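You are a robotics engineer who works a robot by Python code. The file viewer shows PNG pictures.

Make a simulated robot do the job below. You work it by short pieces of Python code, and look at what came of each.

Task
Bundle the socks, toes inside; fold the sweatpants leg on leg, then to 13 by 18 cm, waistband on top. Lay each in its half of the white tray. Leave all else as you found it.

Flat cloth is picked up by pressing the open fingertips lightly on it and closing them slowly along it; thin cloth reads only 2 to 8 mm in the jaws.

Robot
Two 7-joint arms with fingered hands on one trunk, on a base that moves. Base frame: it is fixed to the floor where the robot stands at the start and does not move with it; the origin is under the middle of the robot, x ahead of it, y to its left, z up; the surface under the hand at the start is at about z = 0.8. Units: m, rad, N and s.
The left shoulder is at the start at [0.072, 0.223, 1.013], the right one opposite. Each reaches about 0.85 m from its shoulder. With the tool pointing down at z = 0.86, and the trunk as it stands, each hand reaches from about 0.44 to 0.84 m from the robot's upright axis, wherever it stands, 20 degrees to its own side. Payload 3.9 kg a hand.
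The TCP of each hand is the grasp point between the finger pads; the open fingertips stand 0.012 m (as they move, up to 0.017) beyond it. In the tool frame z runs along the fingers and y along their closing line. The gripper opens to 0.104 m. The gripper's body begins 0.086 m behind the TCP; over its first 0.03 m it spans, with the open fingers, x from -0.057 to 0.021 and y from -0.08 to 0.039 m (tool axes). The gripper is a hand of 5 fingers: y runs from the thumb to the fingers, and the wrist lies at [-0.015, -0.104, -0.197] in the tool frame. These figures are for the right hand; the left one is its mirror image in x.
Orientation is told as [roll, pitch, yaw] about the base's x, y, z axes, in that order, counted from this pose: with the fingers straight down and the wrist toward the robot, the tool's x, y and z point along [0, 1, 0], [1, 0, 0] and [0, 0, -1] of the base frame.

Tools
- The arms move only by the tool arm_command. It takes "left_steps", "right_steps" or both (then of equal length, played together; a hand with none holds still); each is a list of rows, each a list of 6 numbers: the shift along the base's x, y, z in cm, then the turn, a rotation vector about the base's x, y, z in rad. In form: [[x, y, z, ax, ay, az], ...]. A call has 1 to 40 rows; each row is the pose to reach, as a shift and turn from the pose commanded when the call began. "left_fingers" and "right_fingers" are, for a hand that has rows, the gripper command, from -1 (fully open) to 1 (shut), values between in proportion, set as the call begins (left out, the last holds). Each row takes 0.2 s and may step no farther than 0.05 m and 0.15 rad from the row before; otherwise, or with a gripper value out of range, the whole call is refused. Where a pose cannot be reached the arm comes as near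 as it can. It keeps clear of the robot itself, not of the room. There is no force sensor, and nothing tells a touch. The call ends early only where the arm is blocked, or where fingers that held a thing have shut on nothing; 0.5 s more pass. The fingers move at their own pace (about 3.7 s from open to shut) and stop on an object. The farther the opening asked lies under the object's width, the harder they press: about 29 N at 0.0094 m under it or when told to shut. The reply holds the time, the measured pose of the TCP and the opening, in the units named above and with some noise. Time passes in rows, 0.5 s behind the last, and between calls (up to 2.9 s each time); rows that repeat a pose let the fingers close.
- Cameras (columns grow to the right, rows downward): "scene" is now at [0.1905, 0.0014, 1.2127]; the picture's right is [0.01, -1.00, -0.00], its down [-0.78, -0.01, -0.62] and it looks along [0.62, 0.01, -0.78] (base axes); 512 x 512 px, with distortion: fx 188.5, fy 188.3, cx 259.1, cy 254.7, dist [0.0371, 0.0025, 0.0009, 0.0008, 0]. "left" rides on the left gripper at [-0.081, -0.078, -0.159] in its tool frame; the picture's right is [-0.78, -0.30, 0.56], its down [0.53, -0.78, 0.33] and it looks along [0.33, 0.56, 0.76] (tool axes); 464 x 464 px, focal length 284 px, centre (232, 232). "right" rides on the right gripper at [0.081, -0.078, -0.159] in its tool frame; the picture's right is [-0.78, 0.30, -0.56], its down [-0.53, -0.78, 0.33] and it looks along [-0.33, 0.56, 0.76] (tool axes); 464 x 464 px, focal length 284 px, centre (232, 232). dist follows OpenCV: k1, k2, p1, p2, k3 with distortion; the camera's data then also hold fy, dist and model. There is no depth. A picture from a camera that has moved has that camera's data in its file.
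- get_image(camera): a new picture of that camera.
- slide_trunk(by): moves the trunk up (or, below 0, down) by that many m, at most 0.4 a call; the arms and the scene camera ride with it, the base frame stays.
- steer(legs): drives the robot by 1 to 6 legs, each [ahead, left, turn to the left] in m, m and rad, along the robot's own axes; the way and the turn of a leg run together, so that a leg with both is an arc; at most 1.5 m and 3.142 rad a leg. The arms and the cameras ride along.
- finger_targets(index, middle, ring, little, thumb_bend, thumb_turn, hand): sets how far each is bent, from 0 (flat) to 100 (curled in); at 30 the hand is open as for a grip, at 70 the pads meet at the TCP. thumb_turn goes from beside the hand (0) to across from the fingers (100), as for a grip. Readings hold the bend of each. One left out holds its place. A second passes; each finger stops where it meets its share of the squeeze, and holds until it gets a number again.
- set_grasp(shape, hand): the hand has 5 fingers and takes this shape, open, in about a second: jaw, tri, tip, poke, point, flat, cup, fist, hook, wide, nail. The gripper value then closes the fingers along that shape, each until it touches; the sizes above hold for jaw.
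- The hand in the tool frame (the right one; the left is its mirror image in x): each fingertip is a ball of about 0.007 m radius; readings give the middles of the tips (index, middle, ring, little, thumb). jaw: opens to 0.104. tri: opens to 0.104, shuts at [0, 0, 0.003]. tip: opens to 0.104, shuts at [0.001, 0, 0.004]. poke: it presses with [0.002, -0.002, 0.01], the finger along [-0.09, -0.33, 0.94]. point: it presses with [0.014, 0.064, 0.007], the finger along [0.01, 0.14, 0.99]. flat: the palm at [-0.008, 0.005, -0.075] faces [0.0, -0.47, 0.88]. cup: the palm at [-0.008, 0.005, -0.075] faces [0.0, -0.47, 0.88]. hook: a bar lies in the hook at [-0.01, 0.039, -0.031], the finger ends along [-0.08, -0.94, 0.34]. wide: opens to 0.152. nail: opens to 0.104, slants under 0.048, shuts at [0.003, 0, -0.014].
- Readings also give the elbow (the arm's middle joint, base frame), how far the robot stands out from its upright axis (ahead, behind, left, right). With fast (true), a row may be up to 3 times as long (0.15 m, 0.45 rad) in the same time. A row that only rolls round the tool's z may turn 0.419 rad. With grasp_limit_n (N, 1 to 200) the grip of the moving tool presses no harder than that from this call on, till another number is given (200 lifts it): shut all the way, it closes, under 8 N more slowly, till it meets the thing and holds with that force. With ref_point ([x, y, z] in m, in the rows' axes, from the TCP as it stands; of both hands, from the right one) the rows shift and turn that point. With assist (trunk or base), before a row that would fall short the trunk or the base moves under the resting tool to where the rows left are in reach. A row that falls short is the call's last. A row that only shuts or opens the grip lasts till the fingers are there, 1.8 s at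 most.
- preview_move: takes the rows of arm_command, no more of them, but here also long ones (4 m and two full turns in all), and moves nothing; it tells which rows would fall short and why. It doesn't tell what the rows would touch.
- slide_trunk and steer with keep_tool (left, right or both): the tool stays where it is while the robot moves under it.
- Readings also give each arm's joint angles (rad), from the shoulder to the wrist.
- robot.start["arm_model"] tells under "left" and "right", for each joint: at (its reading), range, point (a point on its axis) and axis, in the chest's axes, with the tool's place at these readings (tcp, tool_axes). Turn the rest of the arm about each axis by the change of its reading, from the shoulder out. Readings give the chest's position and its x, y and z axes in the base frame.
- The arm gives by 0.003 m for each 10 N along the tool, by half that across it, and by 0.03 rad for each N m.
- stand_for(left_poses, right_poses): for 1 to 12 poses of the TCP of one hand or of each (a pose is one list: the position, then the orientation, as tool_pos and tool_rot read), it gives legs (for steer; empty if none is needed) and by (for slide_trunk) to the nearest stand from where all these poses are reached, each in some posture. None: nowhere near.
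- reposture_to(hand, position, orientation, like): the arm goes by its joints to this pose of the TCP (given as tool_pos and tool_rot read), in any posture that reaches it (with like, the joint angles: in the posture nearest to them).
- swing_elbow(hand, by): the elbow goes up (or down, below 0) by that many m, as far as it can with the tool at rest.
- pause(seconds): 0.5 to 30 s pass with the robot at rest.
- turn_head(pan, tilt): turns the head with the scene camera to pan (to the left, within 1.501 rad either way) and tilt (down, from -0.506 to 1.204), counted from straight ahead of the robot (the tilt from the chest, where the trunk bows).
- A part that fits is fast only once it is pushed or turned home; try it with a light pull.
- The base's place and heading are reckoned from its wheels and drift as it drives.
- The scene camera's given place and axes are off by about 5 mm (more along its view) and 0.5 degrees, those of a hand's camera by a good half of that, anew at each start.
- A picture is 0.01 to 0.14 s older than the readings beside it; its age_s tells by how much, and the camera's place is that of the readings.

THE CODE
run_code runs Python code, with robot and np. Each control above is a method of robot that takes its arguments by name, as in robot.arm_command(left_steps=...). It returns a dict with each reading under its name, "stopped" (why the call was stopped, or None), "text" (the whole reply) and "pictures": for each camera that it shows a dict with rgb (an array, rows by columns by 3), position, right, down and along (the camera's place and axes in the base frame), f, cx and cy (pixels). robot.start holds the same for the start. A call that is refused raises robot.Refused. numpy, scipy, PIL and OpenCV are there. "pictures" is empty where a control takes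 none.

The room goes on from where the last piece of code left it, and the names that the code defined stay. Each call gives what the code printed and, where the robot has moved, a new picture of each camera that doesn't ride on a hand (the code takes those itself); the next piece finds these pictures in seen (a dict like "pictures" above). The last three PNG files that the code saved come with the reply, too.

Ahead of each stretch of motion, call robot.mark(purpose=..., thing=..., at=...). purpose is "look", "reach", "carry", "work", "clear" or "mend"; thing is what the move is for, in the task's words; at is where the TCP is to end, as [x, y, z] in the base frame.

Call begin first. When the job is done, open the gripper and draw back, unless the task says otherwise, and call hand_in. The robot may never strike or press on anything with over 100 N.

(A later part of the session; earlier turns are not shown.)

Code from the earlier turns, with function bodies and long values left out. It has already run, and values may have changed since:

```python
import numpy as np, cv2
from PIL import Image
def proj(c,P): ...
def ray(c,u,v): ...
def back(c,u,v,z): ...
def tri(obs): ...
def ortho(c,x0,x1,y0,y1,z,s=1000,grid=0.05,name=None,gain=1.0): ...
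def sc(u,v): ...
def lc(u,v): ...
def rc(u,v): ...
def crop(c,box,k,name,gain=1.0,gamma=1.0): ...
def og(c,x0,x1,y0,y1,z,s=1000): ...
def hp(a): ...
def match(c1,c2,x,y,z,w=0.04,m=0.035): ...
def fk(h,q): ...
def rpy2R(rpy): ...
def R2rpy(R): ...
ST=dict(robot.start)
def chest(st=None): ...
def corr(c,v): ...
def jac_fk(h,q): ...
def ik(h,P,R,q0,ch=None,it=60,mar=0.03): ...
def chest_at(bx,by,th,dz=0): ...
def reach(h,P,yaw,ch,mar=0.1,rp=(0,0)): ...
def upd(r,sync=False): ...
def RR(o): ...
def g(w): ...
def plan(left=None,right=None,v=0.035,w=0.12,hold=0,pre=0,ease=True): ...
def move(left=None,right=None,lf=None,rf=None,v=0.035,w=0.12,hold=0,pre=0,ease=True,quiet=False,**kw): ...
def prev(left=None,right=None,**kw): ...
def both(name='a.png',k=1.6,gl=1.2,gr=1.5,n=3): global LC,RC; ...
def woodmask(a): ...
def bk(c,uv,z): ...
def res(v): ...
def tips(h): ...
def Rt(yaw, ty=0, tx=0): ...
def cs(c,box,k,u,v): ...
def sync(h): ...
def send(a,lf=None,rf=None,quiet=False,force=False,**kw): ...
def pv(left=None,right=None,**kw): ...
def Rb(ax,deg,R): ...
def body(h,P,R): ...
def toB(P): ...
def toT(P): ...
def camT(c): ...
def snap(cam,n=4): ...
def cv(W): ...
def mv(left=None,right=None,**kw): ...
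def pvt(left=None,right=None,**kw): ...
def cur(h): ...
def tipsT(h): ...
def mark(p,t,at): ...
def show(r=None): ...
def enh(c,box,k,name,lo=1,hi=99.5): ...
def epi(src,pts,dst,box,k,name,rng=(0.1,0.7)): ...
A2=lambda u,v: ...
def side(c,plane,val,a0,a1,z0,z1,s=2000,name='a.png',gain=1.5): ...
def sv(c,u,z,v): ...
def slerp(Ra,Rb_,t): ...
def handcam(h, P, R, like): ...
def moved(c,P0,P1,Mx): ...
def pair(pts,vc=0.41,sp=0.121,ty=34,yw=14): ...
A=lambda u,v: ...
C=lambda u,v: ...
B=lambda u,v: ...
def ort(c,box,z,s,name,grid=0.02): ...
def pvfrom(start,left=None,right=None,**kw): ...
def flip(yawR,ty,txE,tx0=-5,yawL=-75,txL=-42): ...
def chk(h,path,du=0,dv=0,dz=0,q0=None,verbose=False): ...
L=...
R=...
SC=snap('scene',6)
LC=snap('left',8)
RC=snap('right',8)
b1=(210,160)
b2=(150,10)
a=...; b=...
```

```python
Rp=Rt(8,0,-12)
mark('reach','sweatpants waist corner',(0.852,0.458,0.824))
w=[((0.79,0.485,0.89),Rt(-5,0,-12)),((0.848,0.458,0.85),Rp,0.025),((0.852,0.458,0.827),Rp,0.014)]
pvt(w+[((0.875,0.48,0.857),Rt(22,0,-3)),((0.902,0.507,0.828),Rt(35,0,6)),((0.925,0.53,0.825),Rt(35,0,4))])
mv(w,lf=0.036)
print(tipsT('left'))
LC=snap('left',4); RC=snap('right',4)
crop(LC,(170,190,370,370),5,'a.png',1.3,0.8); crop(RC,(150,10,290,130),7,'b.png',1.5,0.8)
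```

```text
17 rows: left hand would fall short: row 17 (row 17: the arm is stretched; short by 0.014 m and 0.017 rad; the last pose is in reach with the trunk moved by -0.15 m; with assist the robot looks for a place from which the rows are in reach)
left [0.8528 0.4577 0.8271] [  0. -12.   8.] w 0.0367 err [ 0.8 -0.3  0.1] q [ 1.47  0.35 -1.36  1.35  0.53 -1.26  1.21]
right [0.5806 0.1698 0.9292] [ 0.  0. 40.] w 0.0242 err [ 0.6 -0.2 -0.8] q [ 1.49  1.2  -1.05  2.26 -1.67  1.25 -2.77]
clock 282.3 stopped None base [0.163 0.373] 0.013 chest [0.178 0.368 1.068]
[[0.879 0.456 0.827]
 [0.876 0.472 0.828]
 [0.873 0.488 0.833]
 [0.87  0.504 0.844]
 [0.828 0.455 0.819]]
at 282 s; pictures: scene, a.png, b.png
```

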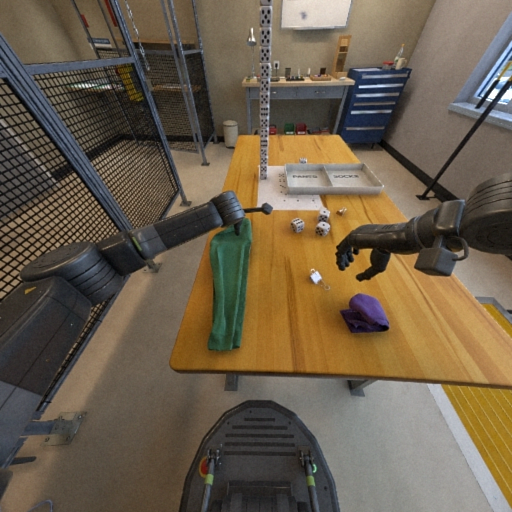

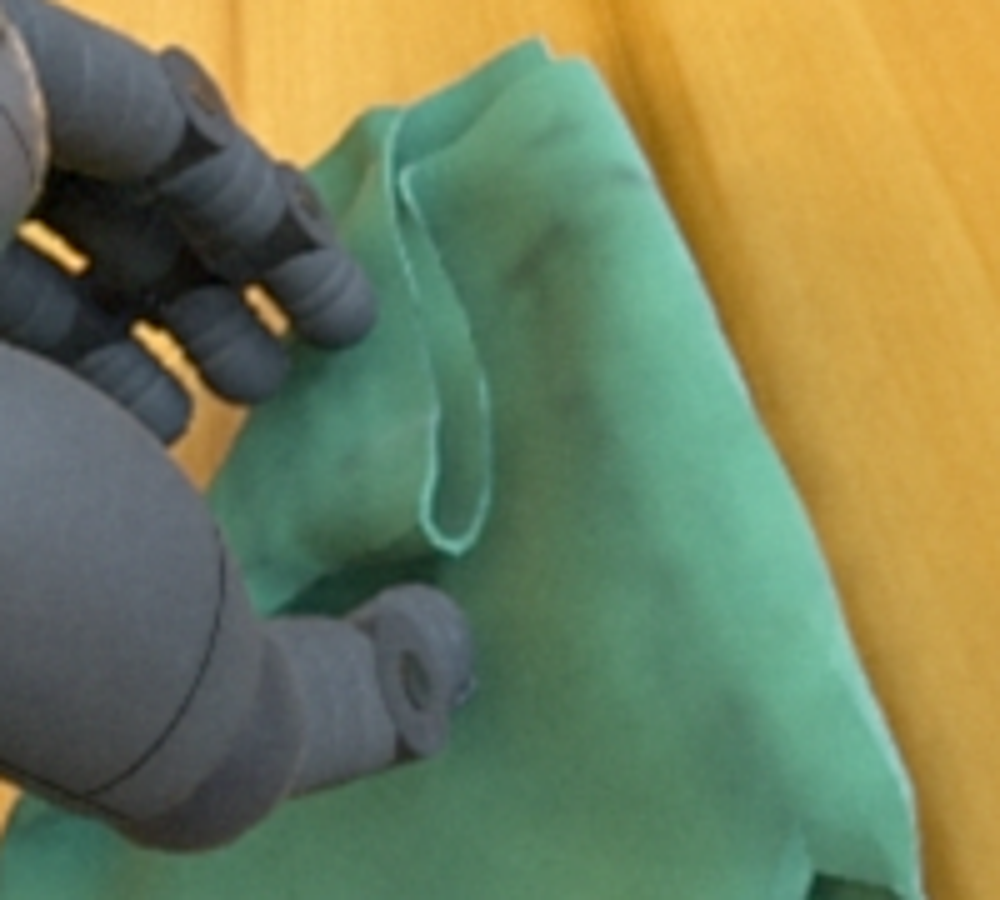

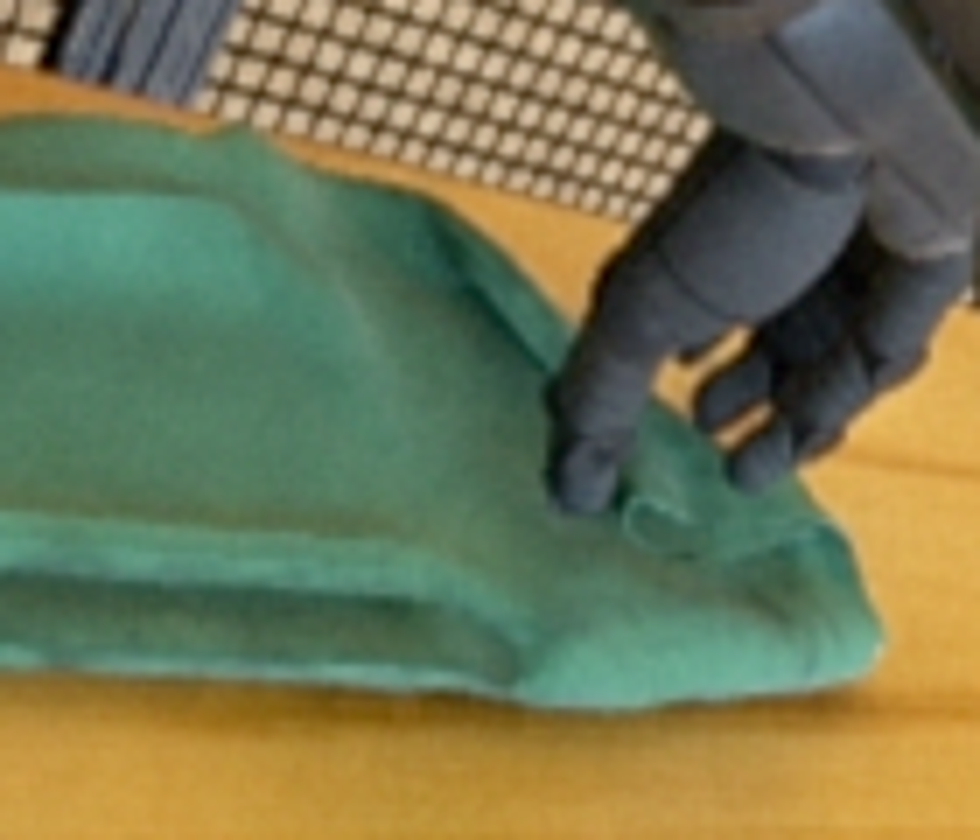

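```python
mv([((0.852,0.459,0.8225),Rp,0.003),((0.854,0.459,0.8185),Rp,0.0009)],lf=0.0,ease=False)
mark('work','sweatpants waist corner, turn over',(0.902,0.507,0.828))
mv([((0.862,0.467,0.843),Rt(14,0,-8)),((0.880,0.485,0.850),Rt(24,0,-2))],v=0.015)
LC=snap('left',4); RC=snap('right',4)
crop(LC,(170,190,400,400),4.5,'a.png',1.3,0.8); crop(RC,(150,0,310,130),6.5,'b.png',1.5,0.8)
```

```text
left [0.8546 0.4593 0.8189] [  0. -12.   8.] w 0.0 err [0.6 0.3 0.4] q [ 1.46  0.35 -1.37  1.34  0.52 -1.25  1.21]
right [0.5806 0.1698 0.9293] [ 0.  0. 40.] w 0.0242 err [ 0.6 -0.2 -0.7] q [ 1.49  1.2  -1.05  2.26 -1.67  1.25 -2.77]
clock 284.2 stopped None base [0.163 0.373] 0.013 chest [0.177 0.368 1.068]
left [0.8807 0.4846 0.8494] [ 0. -2. 24.] w 0.0 err [ 0.7 -0.4 -0.6] q [ 1.56  0.2  -1.27  0.98  0.67 -1.41  1.17]
right [0.5807 0.1696 0.9291] [ 0.  0. 40.] w 0.0242 err [ 0.7 -0.4 -0.9] q [ 1.49  1.2  -1.05  2.26 -1.67  1.25 -2.77]
clock 286.2 stopped None base [0.163 0.373] 0.013 chest [0.178 0.368 1.068]
at 286 s; pictures: scene, a.png, b.png
```

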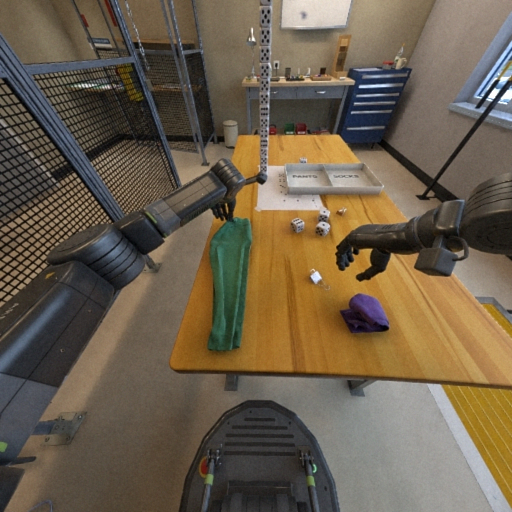

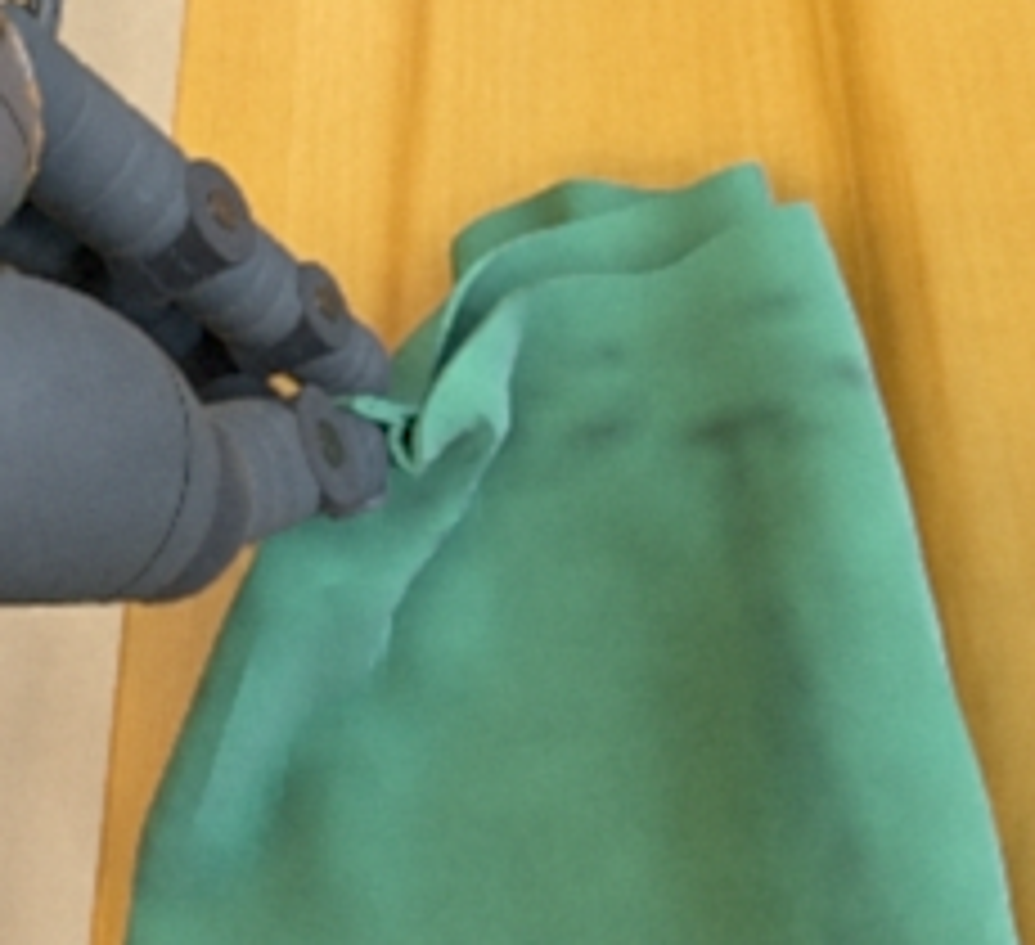

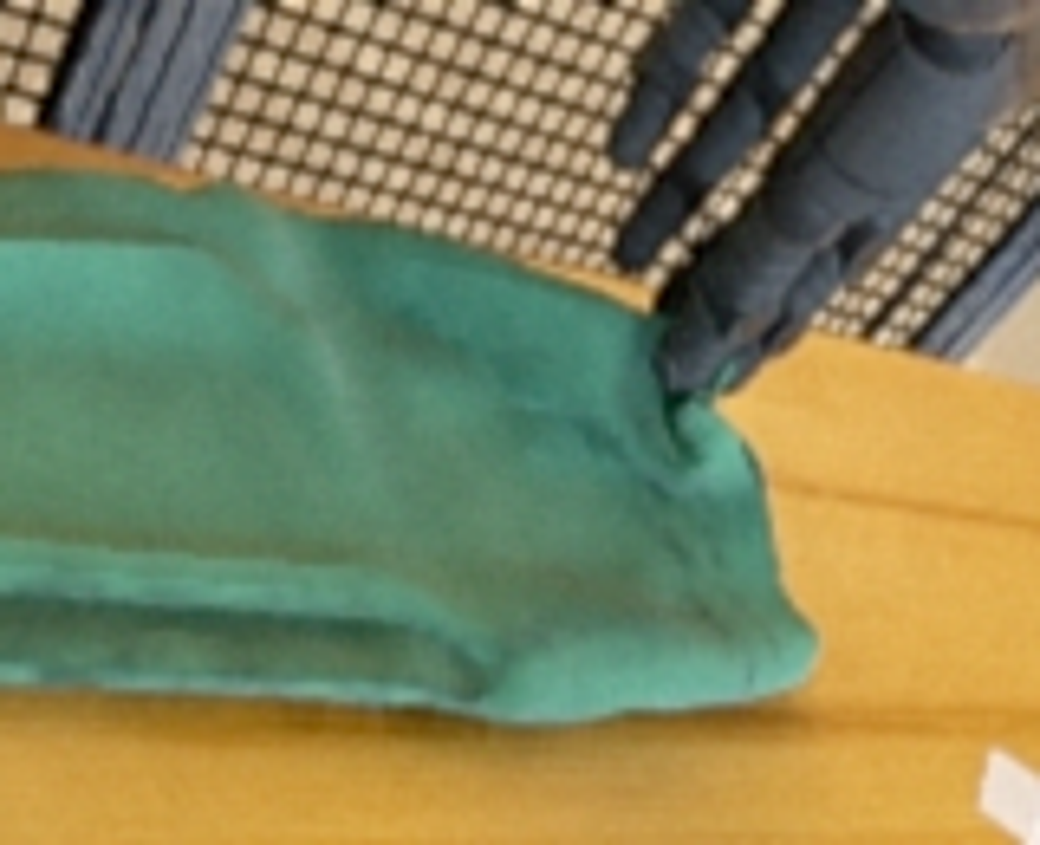

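```python
w1=[((0.895,0.497,0.838),Rt(36,0,2)),((0.902,0.503,0.824),Rt(46,0,4))]
w2=[((0.904,0.507,0.824),Rt(46,0,4),0.002),((0.912,0.526,0.832),Rt(46,0,0),0.012),((0.885,0.53,0.875),Rt(35,0,-4)),((0.80,0.51,0.92),Rt(15,0,-8)),((0.68,0.47,0.92),Rt(-5,0,-12))]
if pvt(w1+w2):
    mv(w1,v=0.012,quiet=True)
    mark('clear','sweatpants',(0.68,0.47,0.92))
    mv(w2,lf=0.036,v=0.045,w=0.14)
    both('a.png'); SC=snap('scene',6)
    ort(SC,(0.40,1.0,0.3,0.65),0.805,1800,'c.png',grid=0.05)
```

```text
17 rows: left hand would fall short: row 7 (row 7: the arm is stretched; short by 0.009 m and 0.017 rad; another posture of the arm reaches the last pose; with assist the robot looks for a place from which the rows are in reach)
at 286 s; pictures: scene
```

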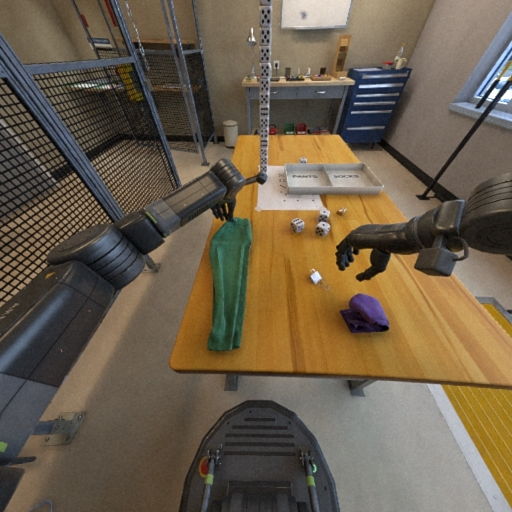

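```python
w1=[((0.894,0.497,0.838),Rt(34,0,0)),((0.900,0.503,0.824),Rt(40,0,1))]
w2=[((0.901,0.507,0.824),Rt(40,0,0),0.002),((0.905,0.526,0.833),Rt(38,0,-5),0.012),((0.88,0.53,0.875),Rt(28,0,-8)),((0.80,0.51,0.92),Rt(10,0,-10)),((0.68,0.47,0.92),Rt(-8,0,-12))]
if pvt(w1+w2):
    mv(w1,v=0.012,quiet=True)
    mark('clear','sweatpants',(0.68,0.47,0.92))
    mv(w2,lf=0.036,v=0.045,w=0.14)
    both('a.png'); SC=snap('scene',6)
    ort(SC,(0.40,1.0,0.3,0.65),0.805,1800,'c.png',grid=0.05)
```

```text
16 rows: every row is in reach
left [0.6808 0.4706 0.9198] [ -0. -12.  -8.] w 0.0372 err [ 0.8  0.6 -0.2] q [ 1.55  0.71 -1.26  2.14  0.75 -1.5   1.2 ]
right [0.5808 0.1701 0.9292] [ 0.  0. 40.] w 0.0242 err [ 0.8  0.1 -0.8] q [ 1.52  1.2  -1.08  2.26 -1.66  1.24 -2.77]
clock 291.3 stopped None base [0.163 0.373] 0.013 chest [0.177 0.369 1.067]
at 291 s; pictures: scene, a.png, c.png
```

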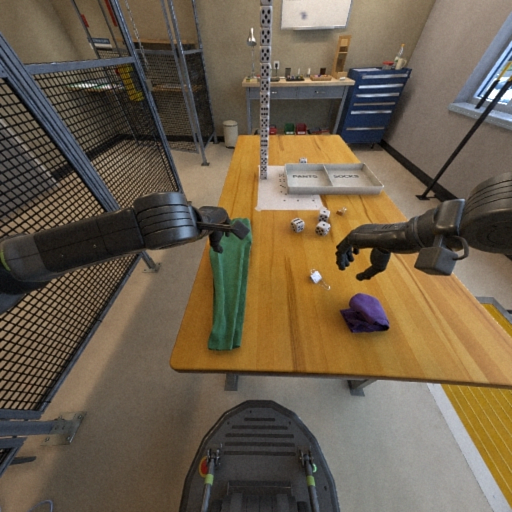

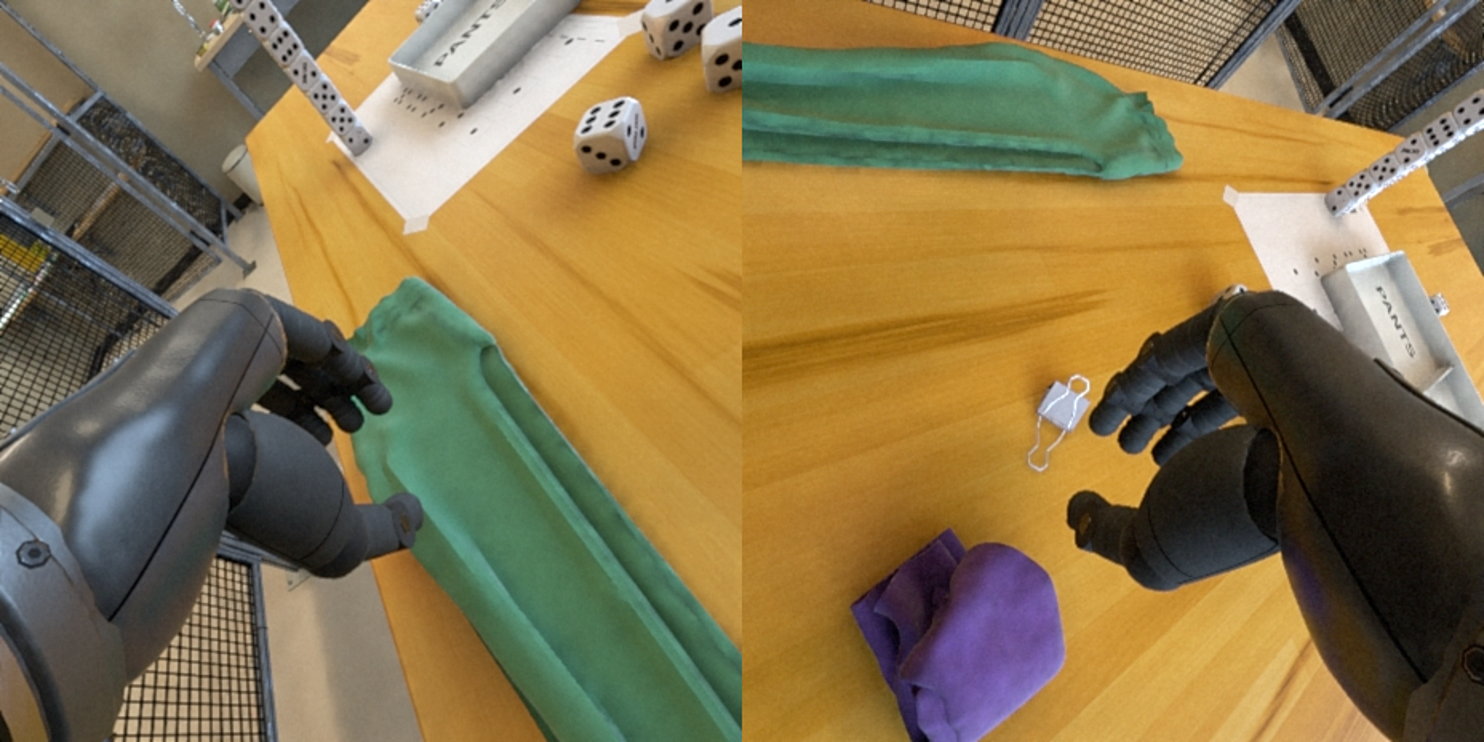

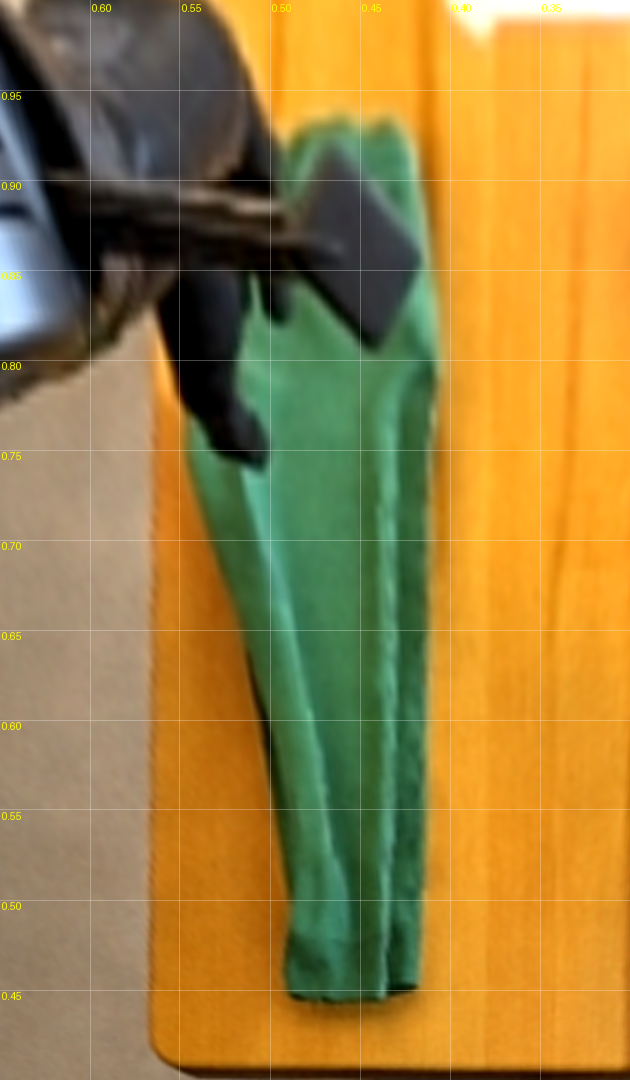

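```python
mark('reach','sweatpants cuffs',(0.46,0.45,0.815))
r=robot.steer(legs=[[-0.115,0,0]]); upd(r,True); show()
both('a.png'); SC=snap('scene',6)
ort(SC,(0.40,1.0,0.3,0.65),0.805,1800,'c.png',grid=0.05)
ort(LC,(0.42,0.70,0.38,0.56),0.805,3500,'b.png',grid=0.02)
```

```text
left [0.5673 0.4702 0.9197] [ -0. -12.  -8.] w 0.0372 err [0. 0. 0.] q [ 1.55  0.71 -1.26  2.14  0.75 -1.5   1.2 ]
right [0.4672 0.1696 0.929 ] [ 0.  0. 40.] w 0.0242 err [0. 0. 0.] q [ 1.52  1.2  -1.08  2.26 -1.66  1.24 -2.77]
clock 293.2 stopped None base [0.044 0.369] 0.009 chest [0.063 0.368 1.067]
at 293 s; pictures: scene, a.png, c.png, b.png
```

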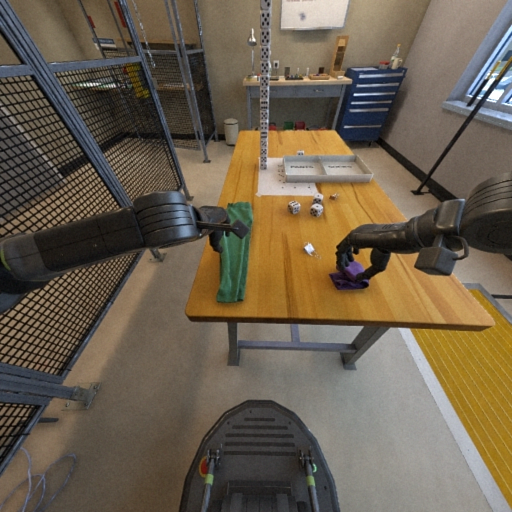

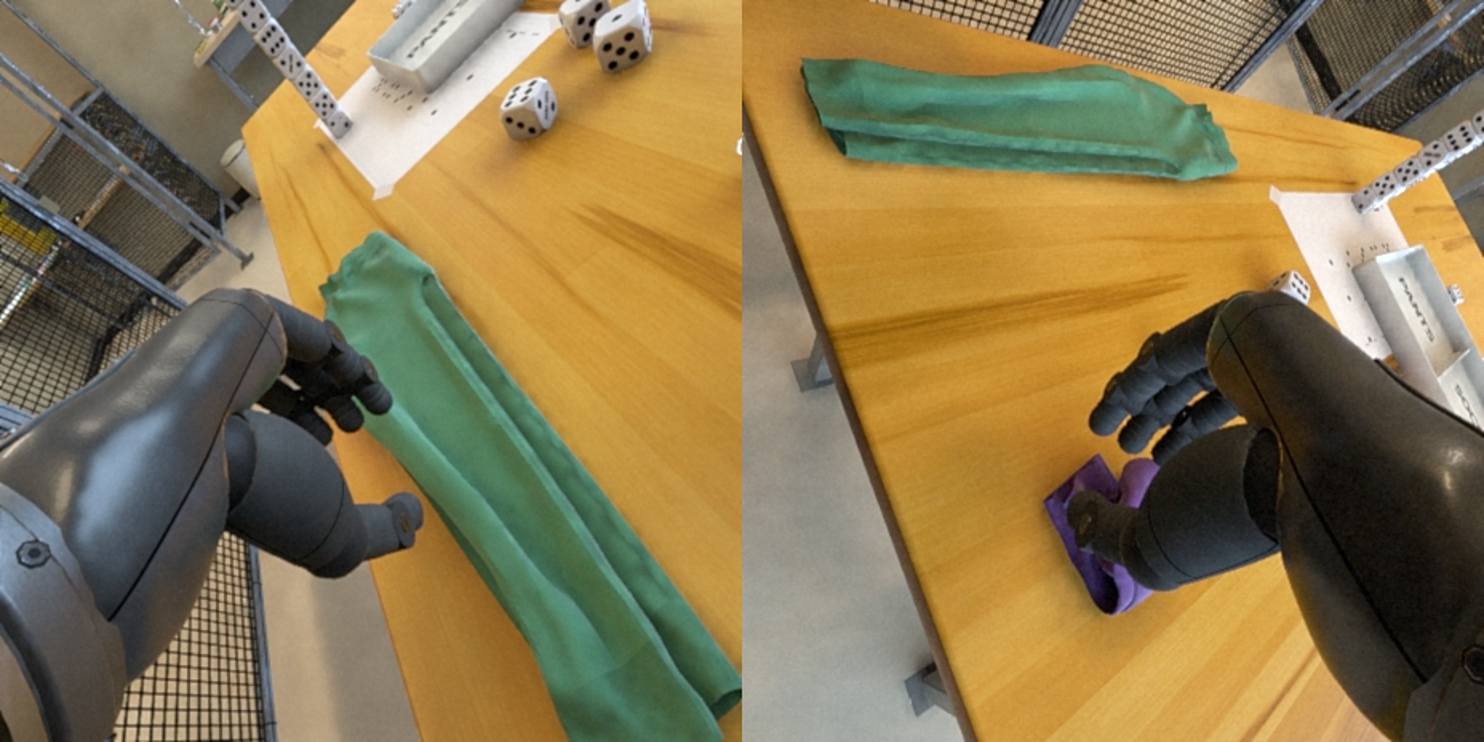

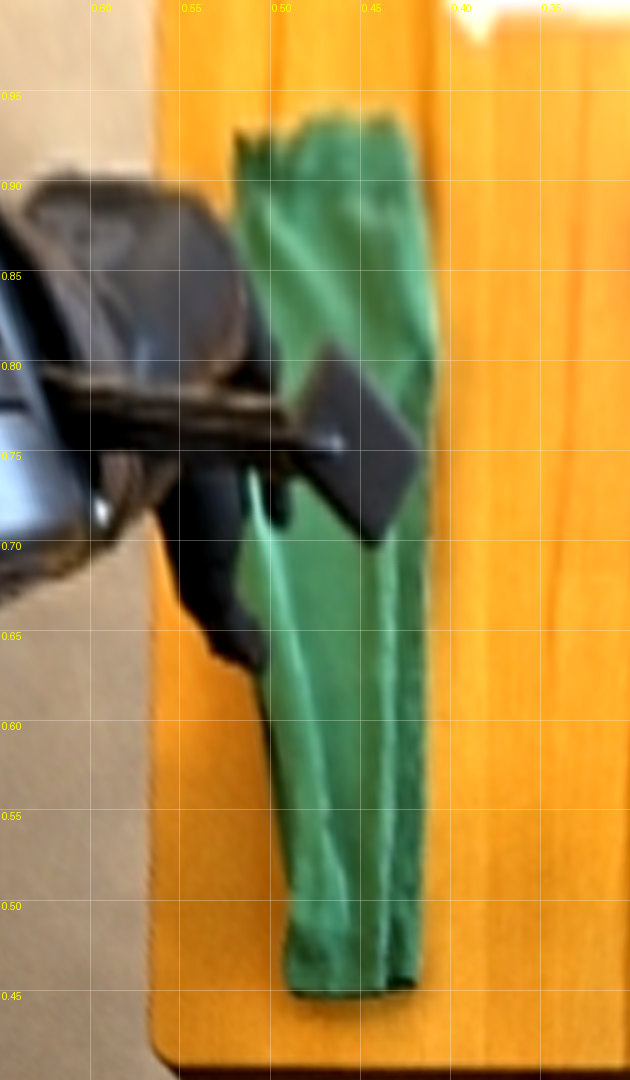

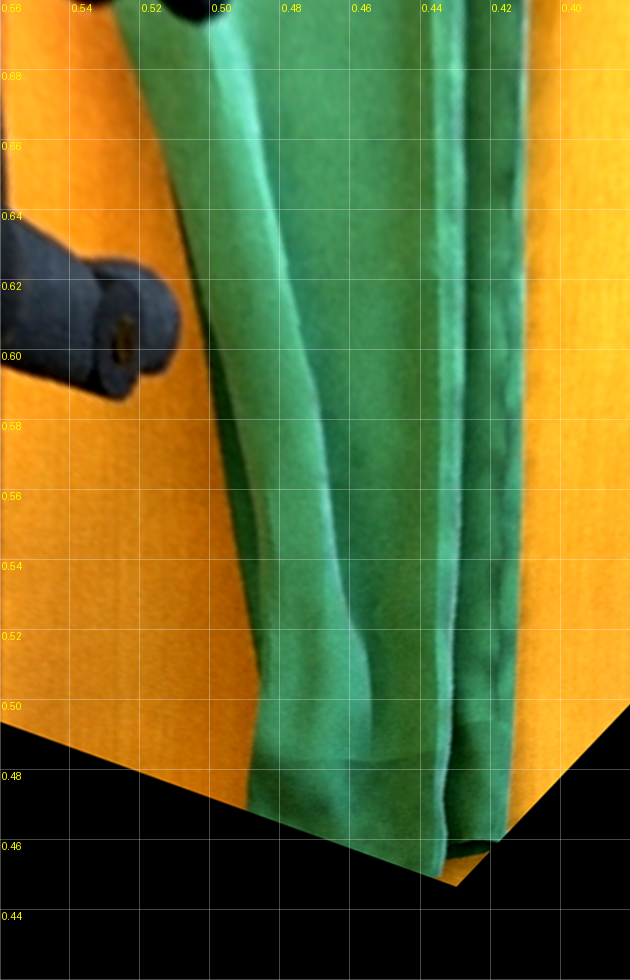

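```python
Rp=Rt(-4,0,-7)
w=[((0.48,0.452,0.865),Rt(-5,0,-8)),((0.458,0.447,0.826),Rp,0.018)]
fold=[((0.475,0.447,0.812),Rp),((0.51,0.448,0.865),Rt(-4,0,3)),((0.575,0.45,0.895),Rt(-4,0,14)),((0.635,0.452,0.865),Rt(-4,0,26)),((0.665,0.453,0.83),Rt(-4,0,33)),((0.69,0.453,0.85),Rt(-4,0,28))]
pvt(w+fold)
mv(w,lf=0.035)
print(tipsT('left'))
LC=snap('left',4); RC=snap('right',4)
crop(LC,(170,170,400,400),4.2,'a.png',1.3,0.8); crop(RC,(10,0,170,140),6,'b.png',1.5,0.8)
```

```text
16 rows: every row is in reach
left [0.4577 0.4471 0.8264] [-0. -7. -4.] w 0.0353 err [-0.3  0.1  0.4] q [ 1.36  0.63 -1.43  2.4   0.54 -1.74  1.52]
right [0.4666 0.1695 0.9293] [ 0.  0. 40.] w 0.0242 err [-0.6 -0.1  0.3] q [ 1.52  1.2  -1.08  2.26 -1.66  1.24 -2.77]
clock 294.9 stopped None base [0.044 0.369] 0.009 chest [0.063 0.368 1.067]
[[0.482 0.44  0.825]
 [0.484 0.456 0.825]
 [0.485 0.473 0.83 ]
 [0.486 0.488 0.841]
 [0.433 0.449 0.82 ]]
at 295 s; pictures: scene, a.png, b.png
```

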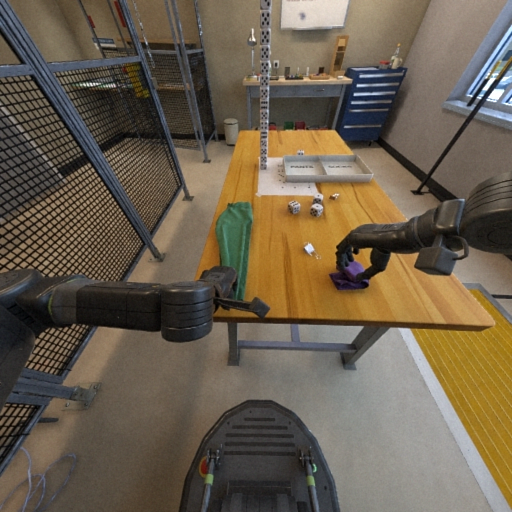

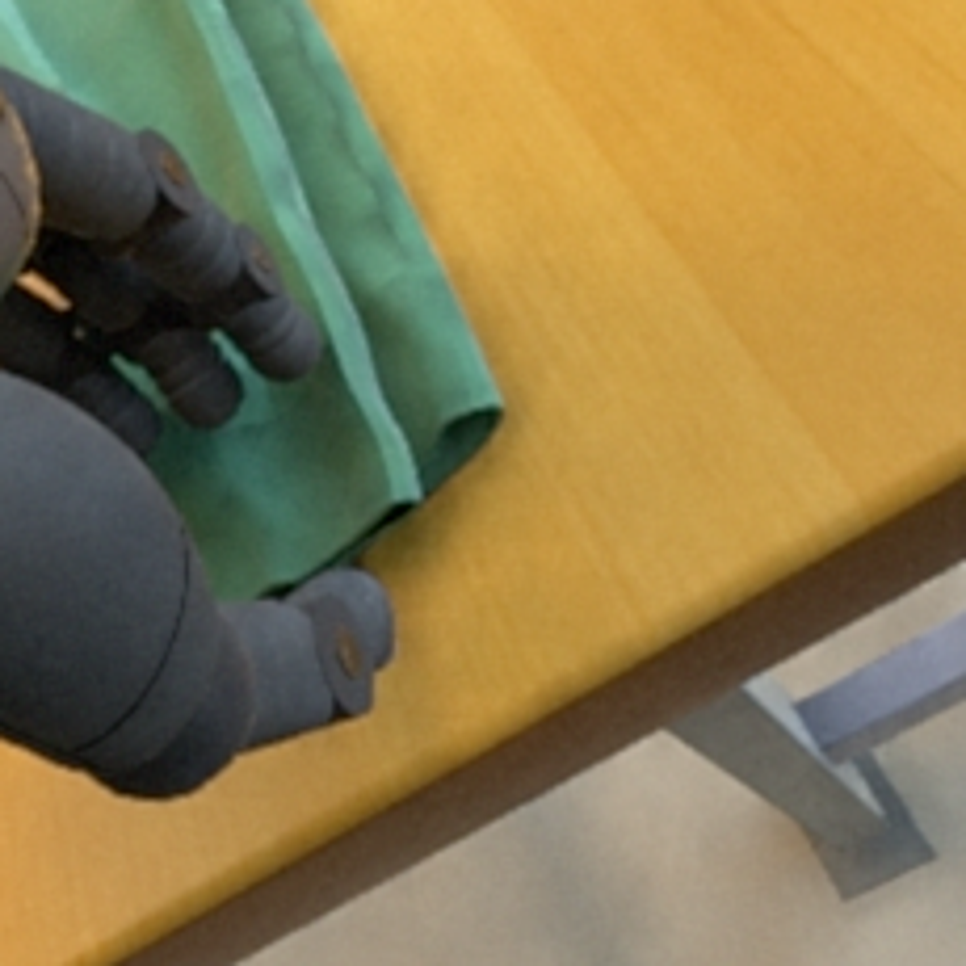

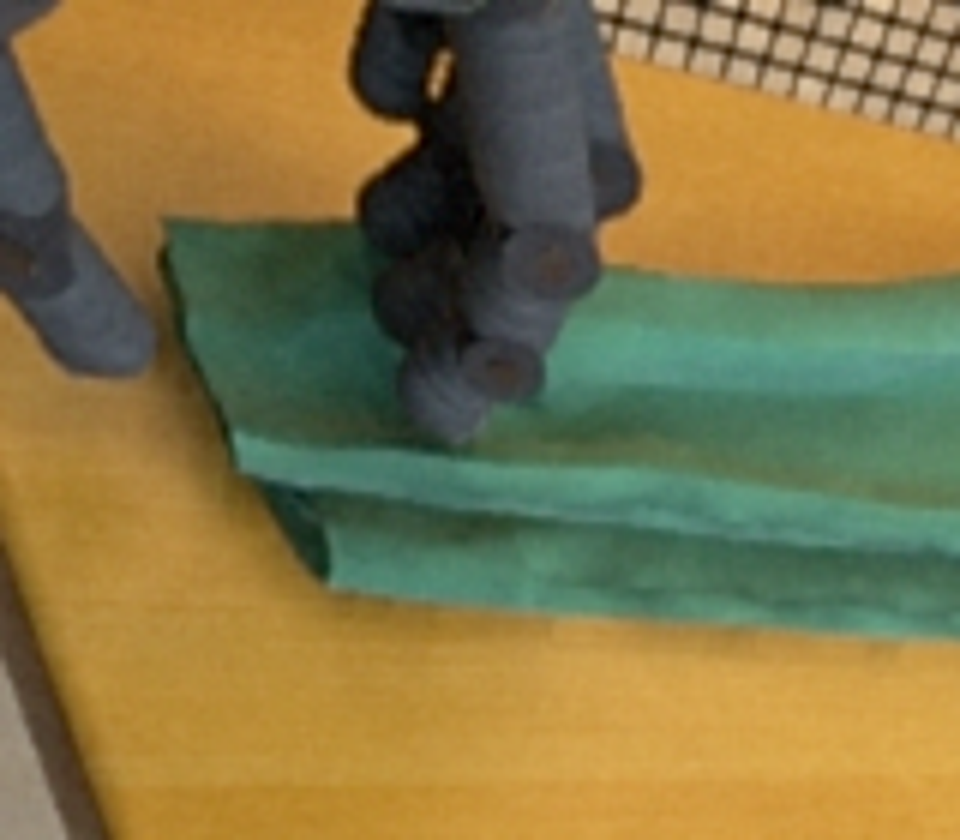

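```python
mv([((0.459,0.446,0.8133),Rp)],v=0.007,quiet=True)
mv([((0.474,0.445,0.8112),Rp,0.0023),((0.474,0.445,0.8112),Rp)],lf=0.0,ease=False)
print(tipsT('left'))
mark('work','sweatpants legs, fold up',(0.665,0.453,0.83))
mv([((0.480,0.446,0.83),Rt(-4,0,-4)),((0.495,0.447,0.853),Rt(-4,0,1))],v=0.014)
LC=snap('left',4); RC=snap('right',4)
crop(LC,(170,170,400,400),4.2,'a.png',1.3,0.8); crop(RC,(10,0,170,140),6,'b.png',1.5,0.8)
```

```text
left [0.4743 0.4442 0.8144] [-0. -7. -4.] w 0.0 err [ 0.3 -0.8  3.2] q [ 1.36  0.63 -1.46  2.34  0.51 -1.68  1.5 ]
right [0.4665 0.1693 0.9291] [ 0.  0. 40.] w 0.0242 err [-0.6 -0.3  0.1] q [ 1.52  1.2  -1.08  2.26 -1.66  1.24 -2.77]
clock 298.0 stopped None base [0.044 0.369] 0.009 chest [0.063 0.368 1.067]
[[0.477 0.438 0.811]
 [0.477 0.454 0.811]
 [0.476 0.471 0.814]
 [0.478 0.487 0.827]
 [0.465 0.445 0.809]]
left [0.4944 0.4472 0.8527] [-0.  1. -4.] w 0.0 err [-0.6  0.2 -0.3] q [ 1.45  0.61 -1.31  2.22  0.82 -1.69  1.38]
right [0.4666 0.1695 0.9294] [ 0.  0. 40.] w 0.0242 err [-0.6 -0.1  0.4] q [ 1.52  1.2  -1.08  2.26 -1.66  1.25 -2.77]
clock 300.7 stopped None base [0.044 0.369] 0.009 chest [0.063 0.368 1.067]
at 301 s; pictures: scene, a.png, b.png
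```

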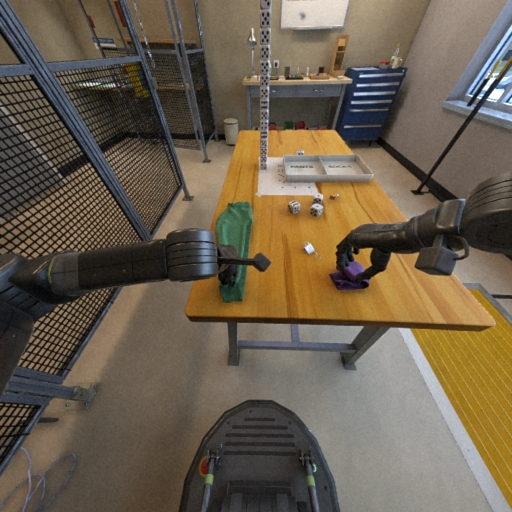

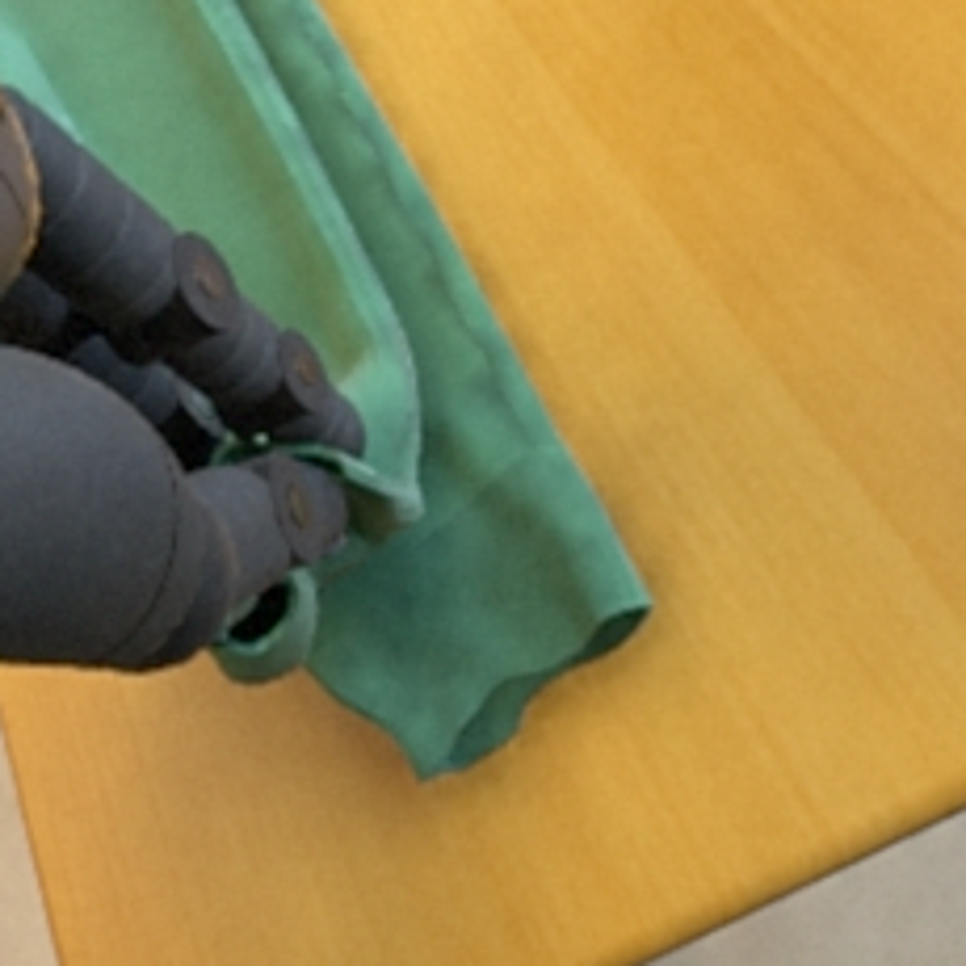

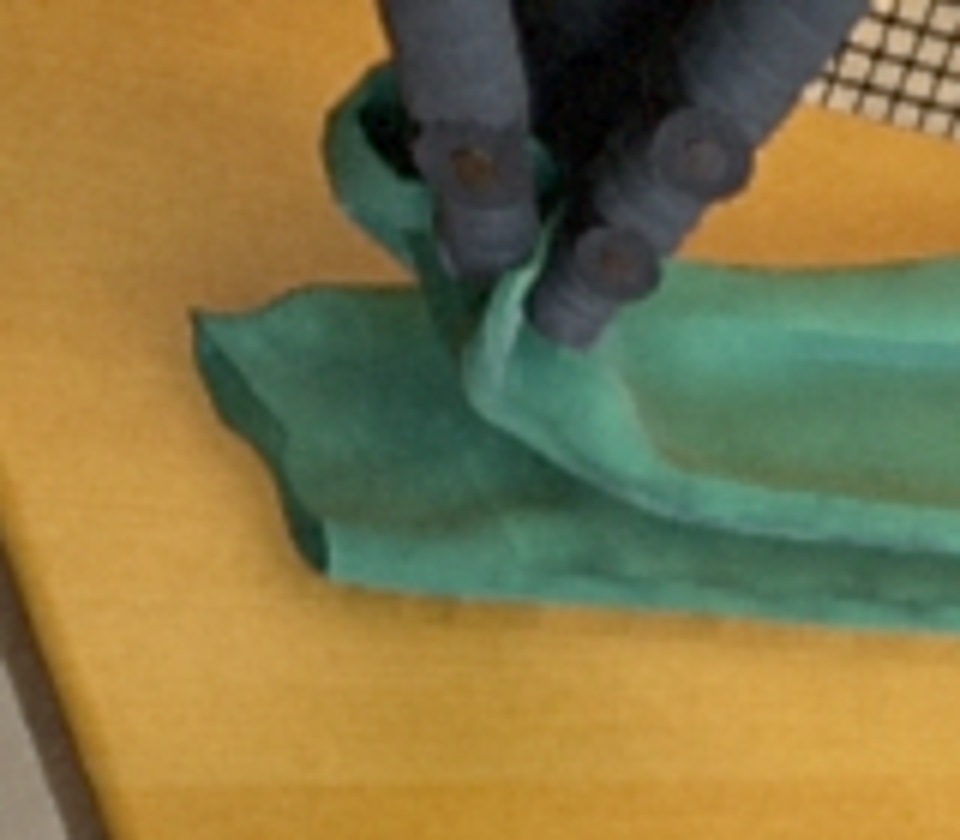

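```python
w1=[((0.535,0.448,0.885),Rt(-4,0,8)),((0.59,0.45,0.895),Rt(-4,0,16)),((0.65,0.451,0.865),Rt(-4,0,25)),((0.686,0.452,0.828),Rt(-4,0,30))]
w2=[((0.689,0.452,0.832),Rt(-4,0,29),0.002),((0.712,0.452,0.845),Rt(-4,0,20),0.014),((0.68,0.45,0.885),Rt(-4,0,10)),((0.55,0.445,0.895),Rt(-4,0,-5)),((0.47,0.44,0.86),Rt(-4,0,-12))]
if pvt(w1+w2):
    mv(w1,v=0.03)
    both('a.png'); SC=snap('scene',4); crop(RC,(10,0,260,140),4.5,'b.png',1.5,0.8)
    ort(SC,(0.40,1.0,0.3,0.65),0.805,1500,'c.png',grid=0.05)
```

```text
20 rows: every row is in reach
left [0.6847 0.4519 0.8272] [-0. 30. -4.] w 0.0 err [-1.3 -0.1 -0.8] q [ 1.6   0.11 -1.24  0.71  1.2  -1.56  0.48]
right [0.4665 0.1695 0.9294] [ 0.  0. 40.] w 0.0242 err [-0.7 -0.1  0.4] q [ 1.52  1.2  -1.08  2.27 -1.66  1.25 -2.76]
clock 303.2 stopped None base [0.044 0.369] 0.009 chest [0.064 0.367 1.067]
at 306 s; pictures: scene, a.png, b.png, c.png
```

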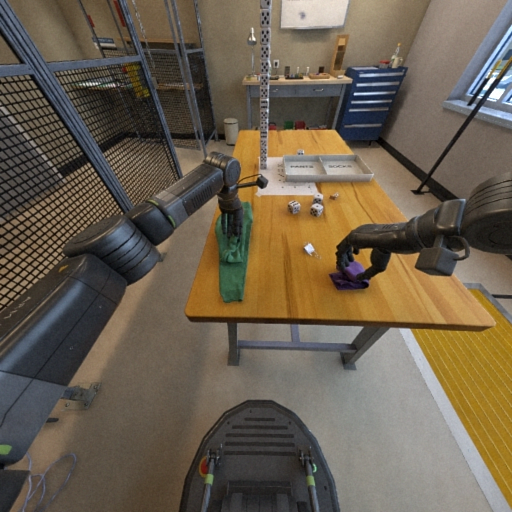

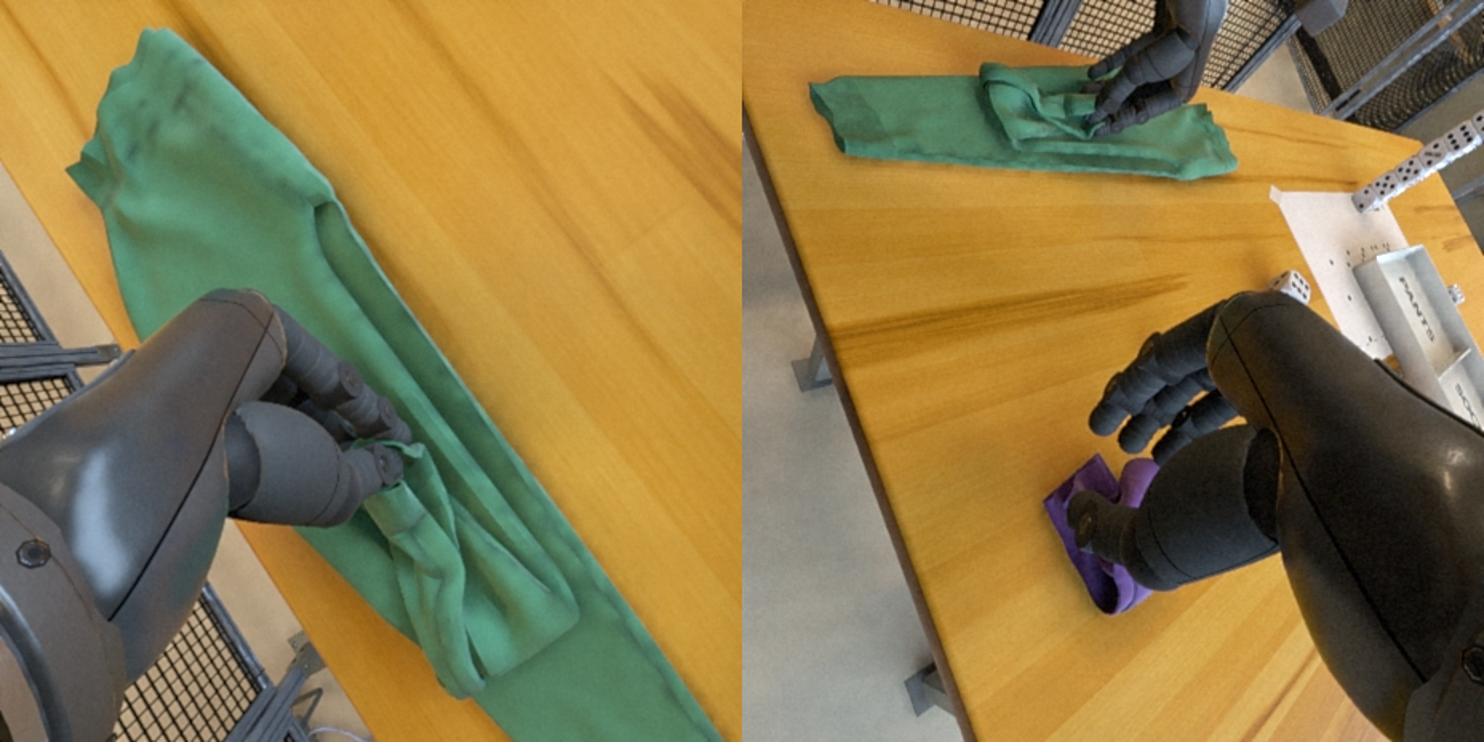

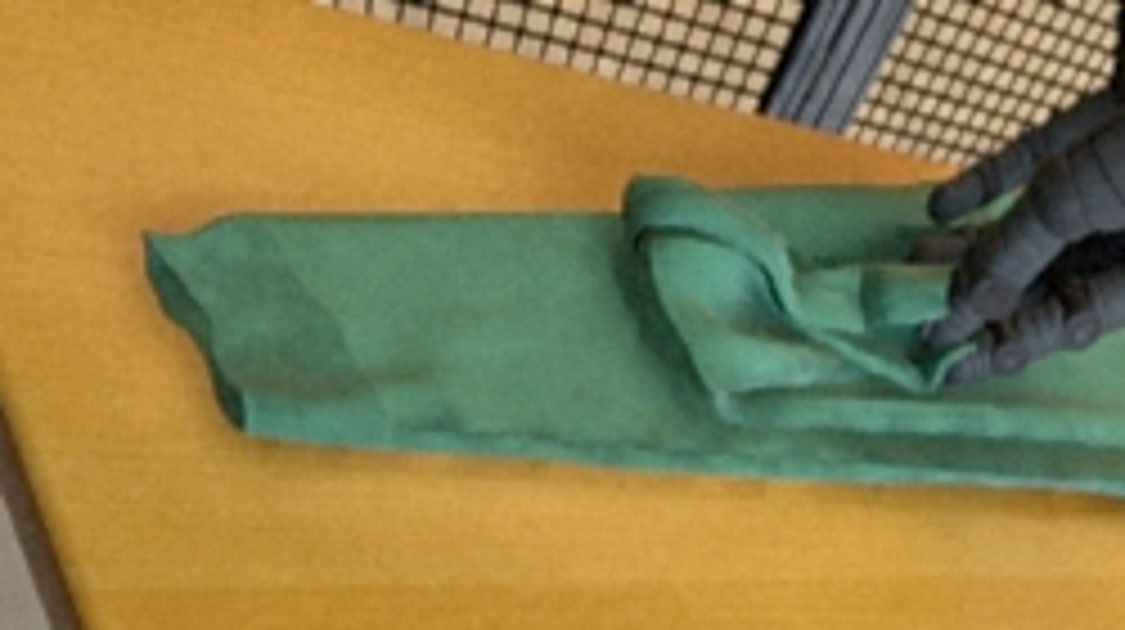

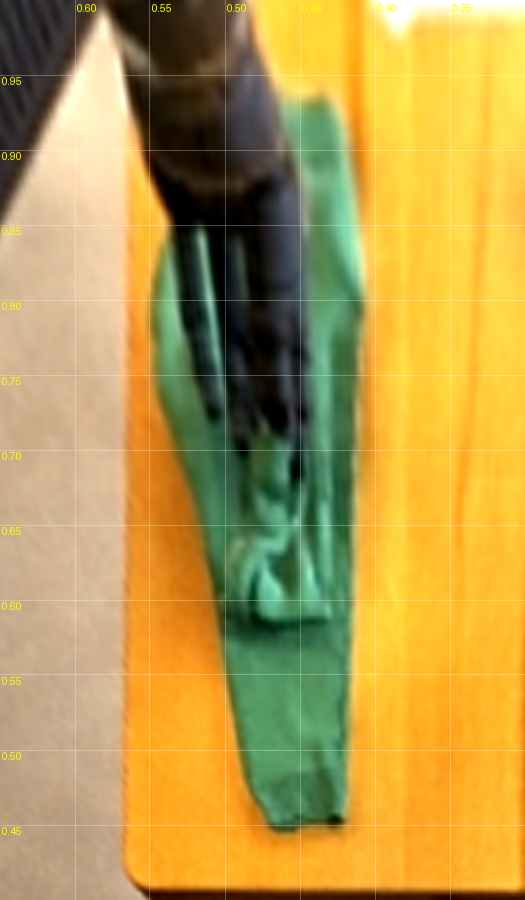

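```python
mark('reach','sweatpants lower cuff',(0.46,0.44,0.814))
Rp=Rt(-4,0,-10)
w2=[((0.689,0.452,0.832),Rt(-4,0,29),0.002),((0.712,0.452,0.845),Rt(-4,0,20),0.014),((0.68,0.45,0.885),Rt(-4,0,10)),((0.55,0.445,0.895),Rt(-4,0,-5)),((0.465,0.440,0.855),Rp),((0.458,0.440,0.828),Rp,0.018)]
mv(w2,lf=0.033,v=0.045)
print(tipsT('left'))
LC=snap('left',4); RC=snap('right',4)
crop(LC,(150,60,420,400),3,'a.png',1.3,0.8); crop(RC,(10,0,260,140),4.5,'b.png',1.5,0.8)
ort(LC,(0.42,0.74,0.38,0.56),0.805,3000,'c.png',grid=0.02)
```

```text
left [0.4568 0.4403 0.8277] [  0. -10.  -4.] w 0.0343 err [-1.2  0.3 -0.3] q [ 1.4   0.6  -1.5   2.42  0.48 -1.76  1.58]
right [0.4666 0.1696 0.9293] [ 0.  0. 40.] w 0.0242 err [-0.5  0.1  0.3] q [ 1.52  1.2  -1.08  2.26 -1.66  1.25 -2.77]
clock 309.5 stopped None base [0.044 0.369] 0.009 chest [0.063 0.368 1.067]
[[0.481 0.433 0.828]
 [0.482 0.449 0.828]
 [0.482 0.466 0.832]
 [0.483 0.48  0.844]
 [0.433 0.442 0.821]]
at 310 s; pictures: scene, a.png, b.png, c.png
```

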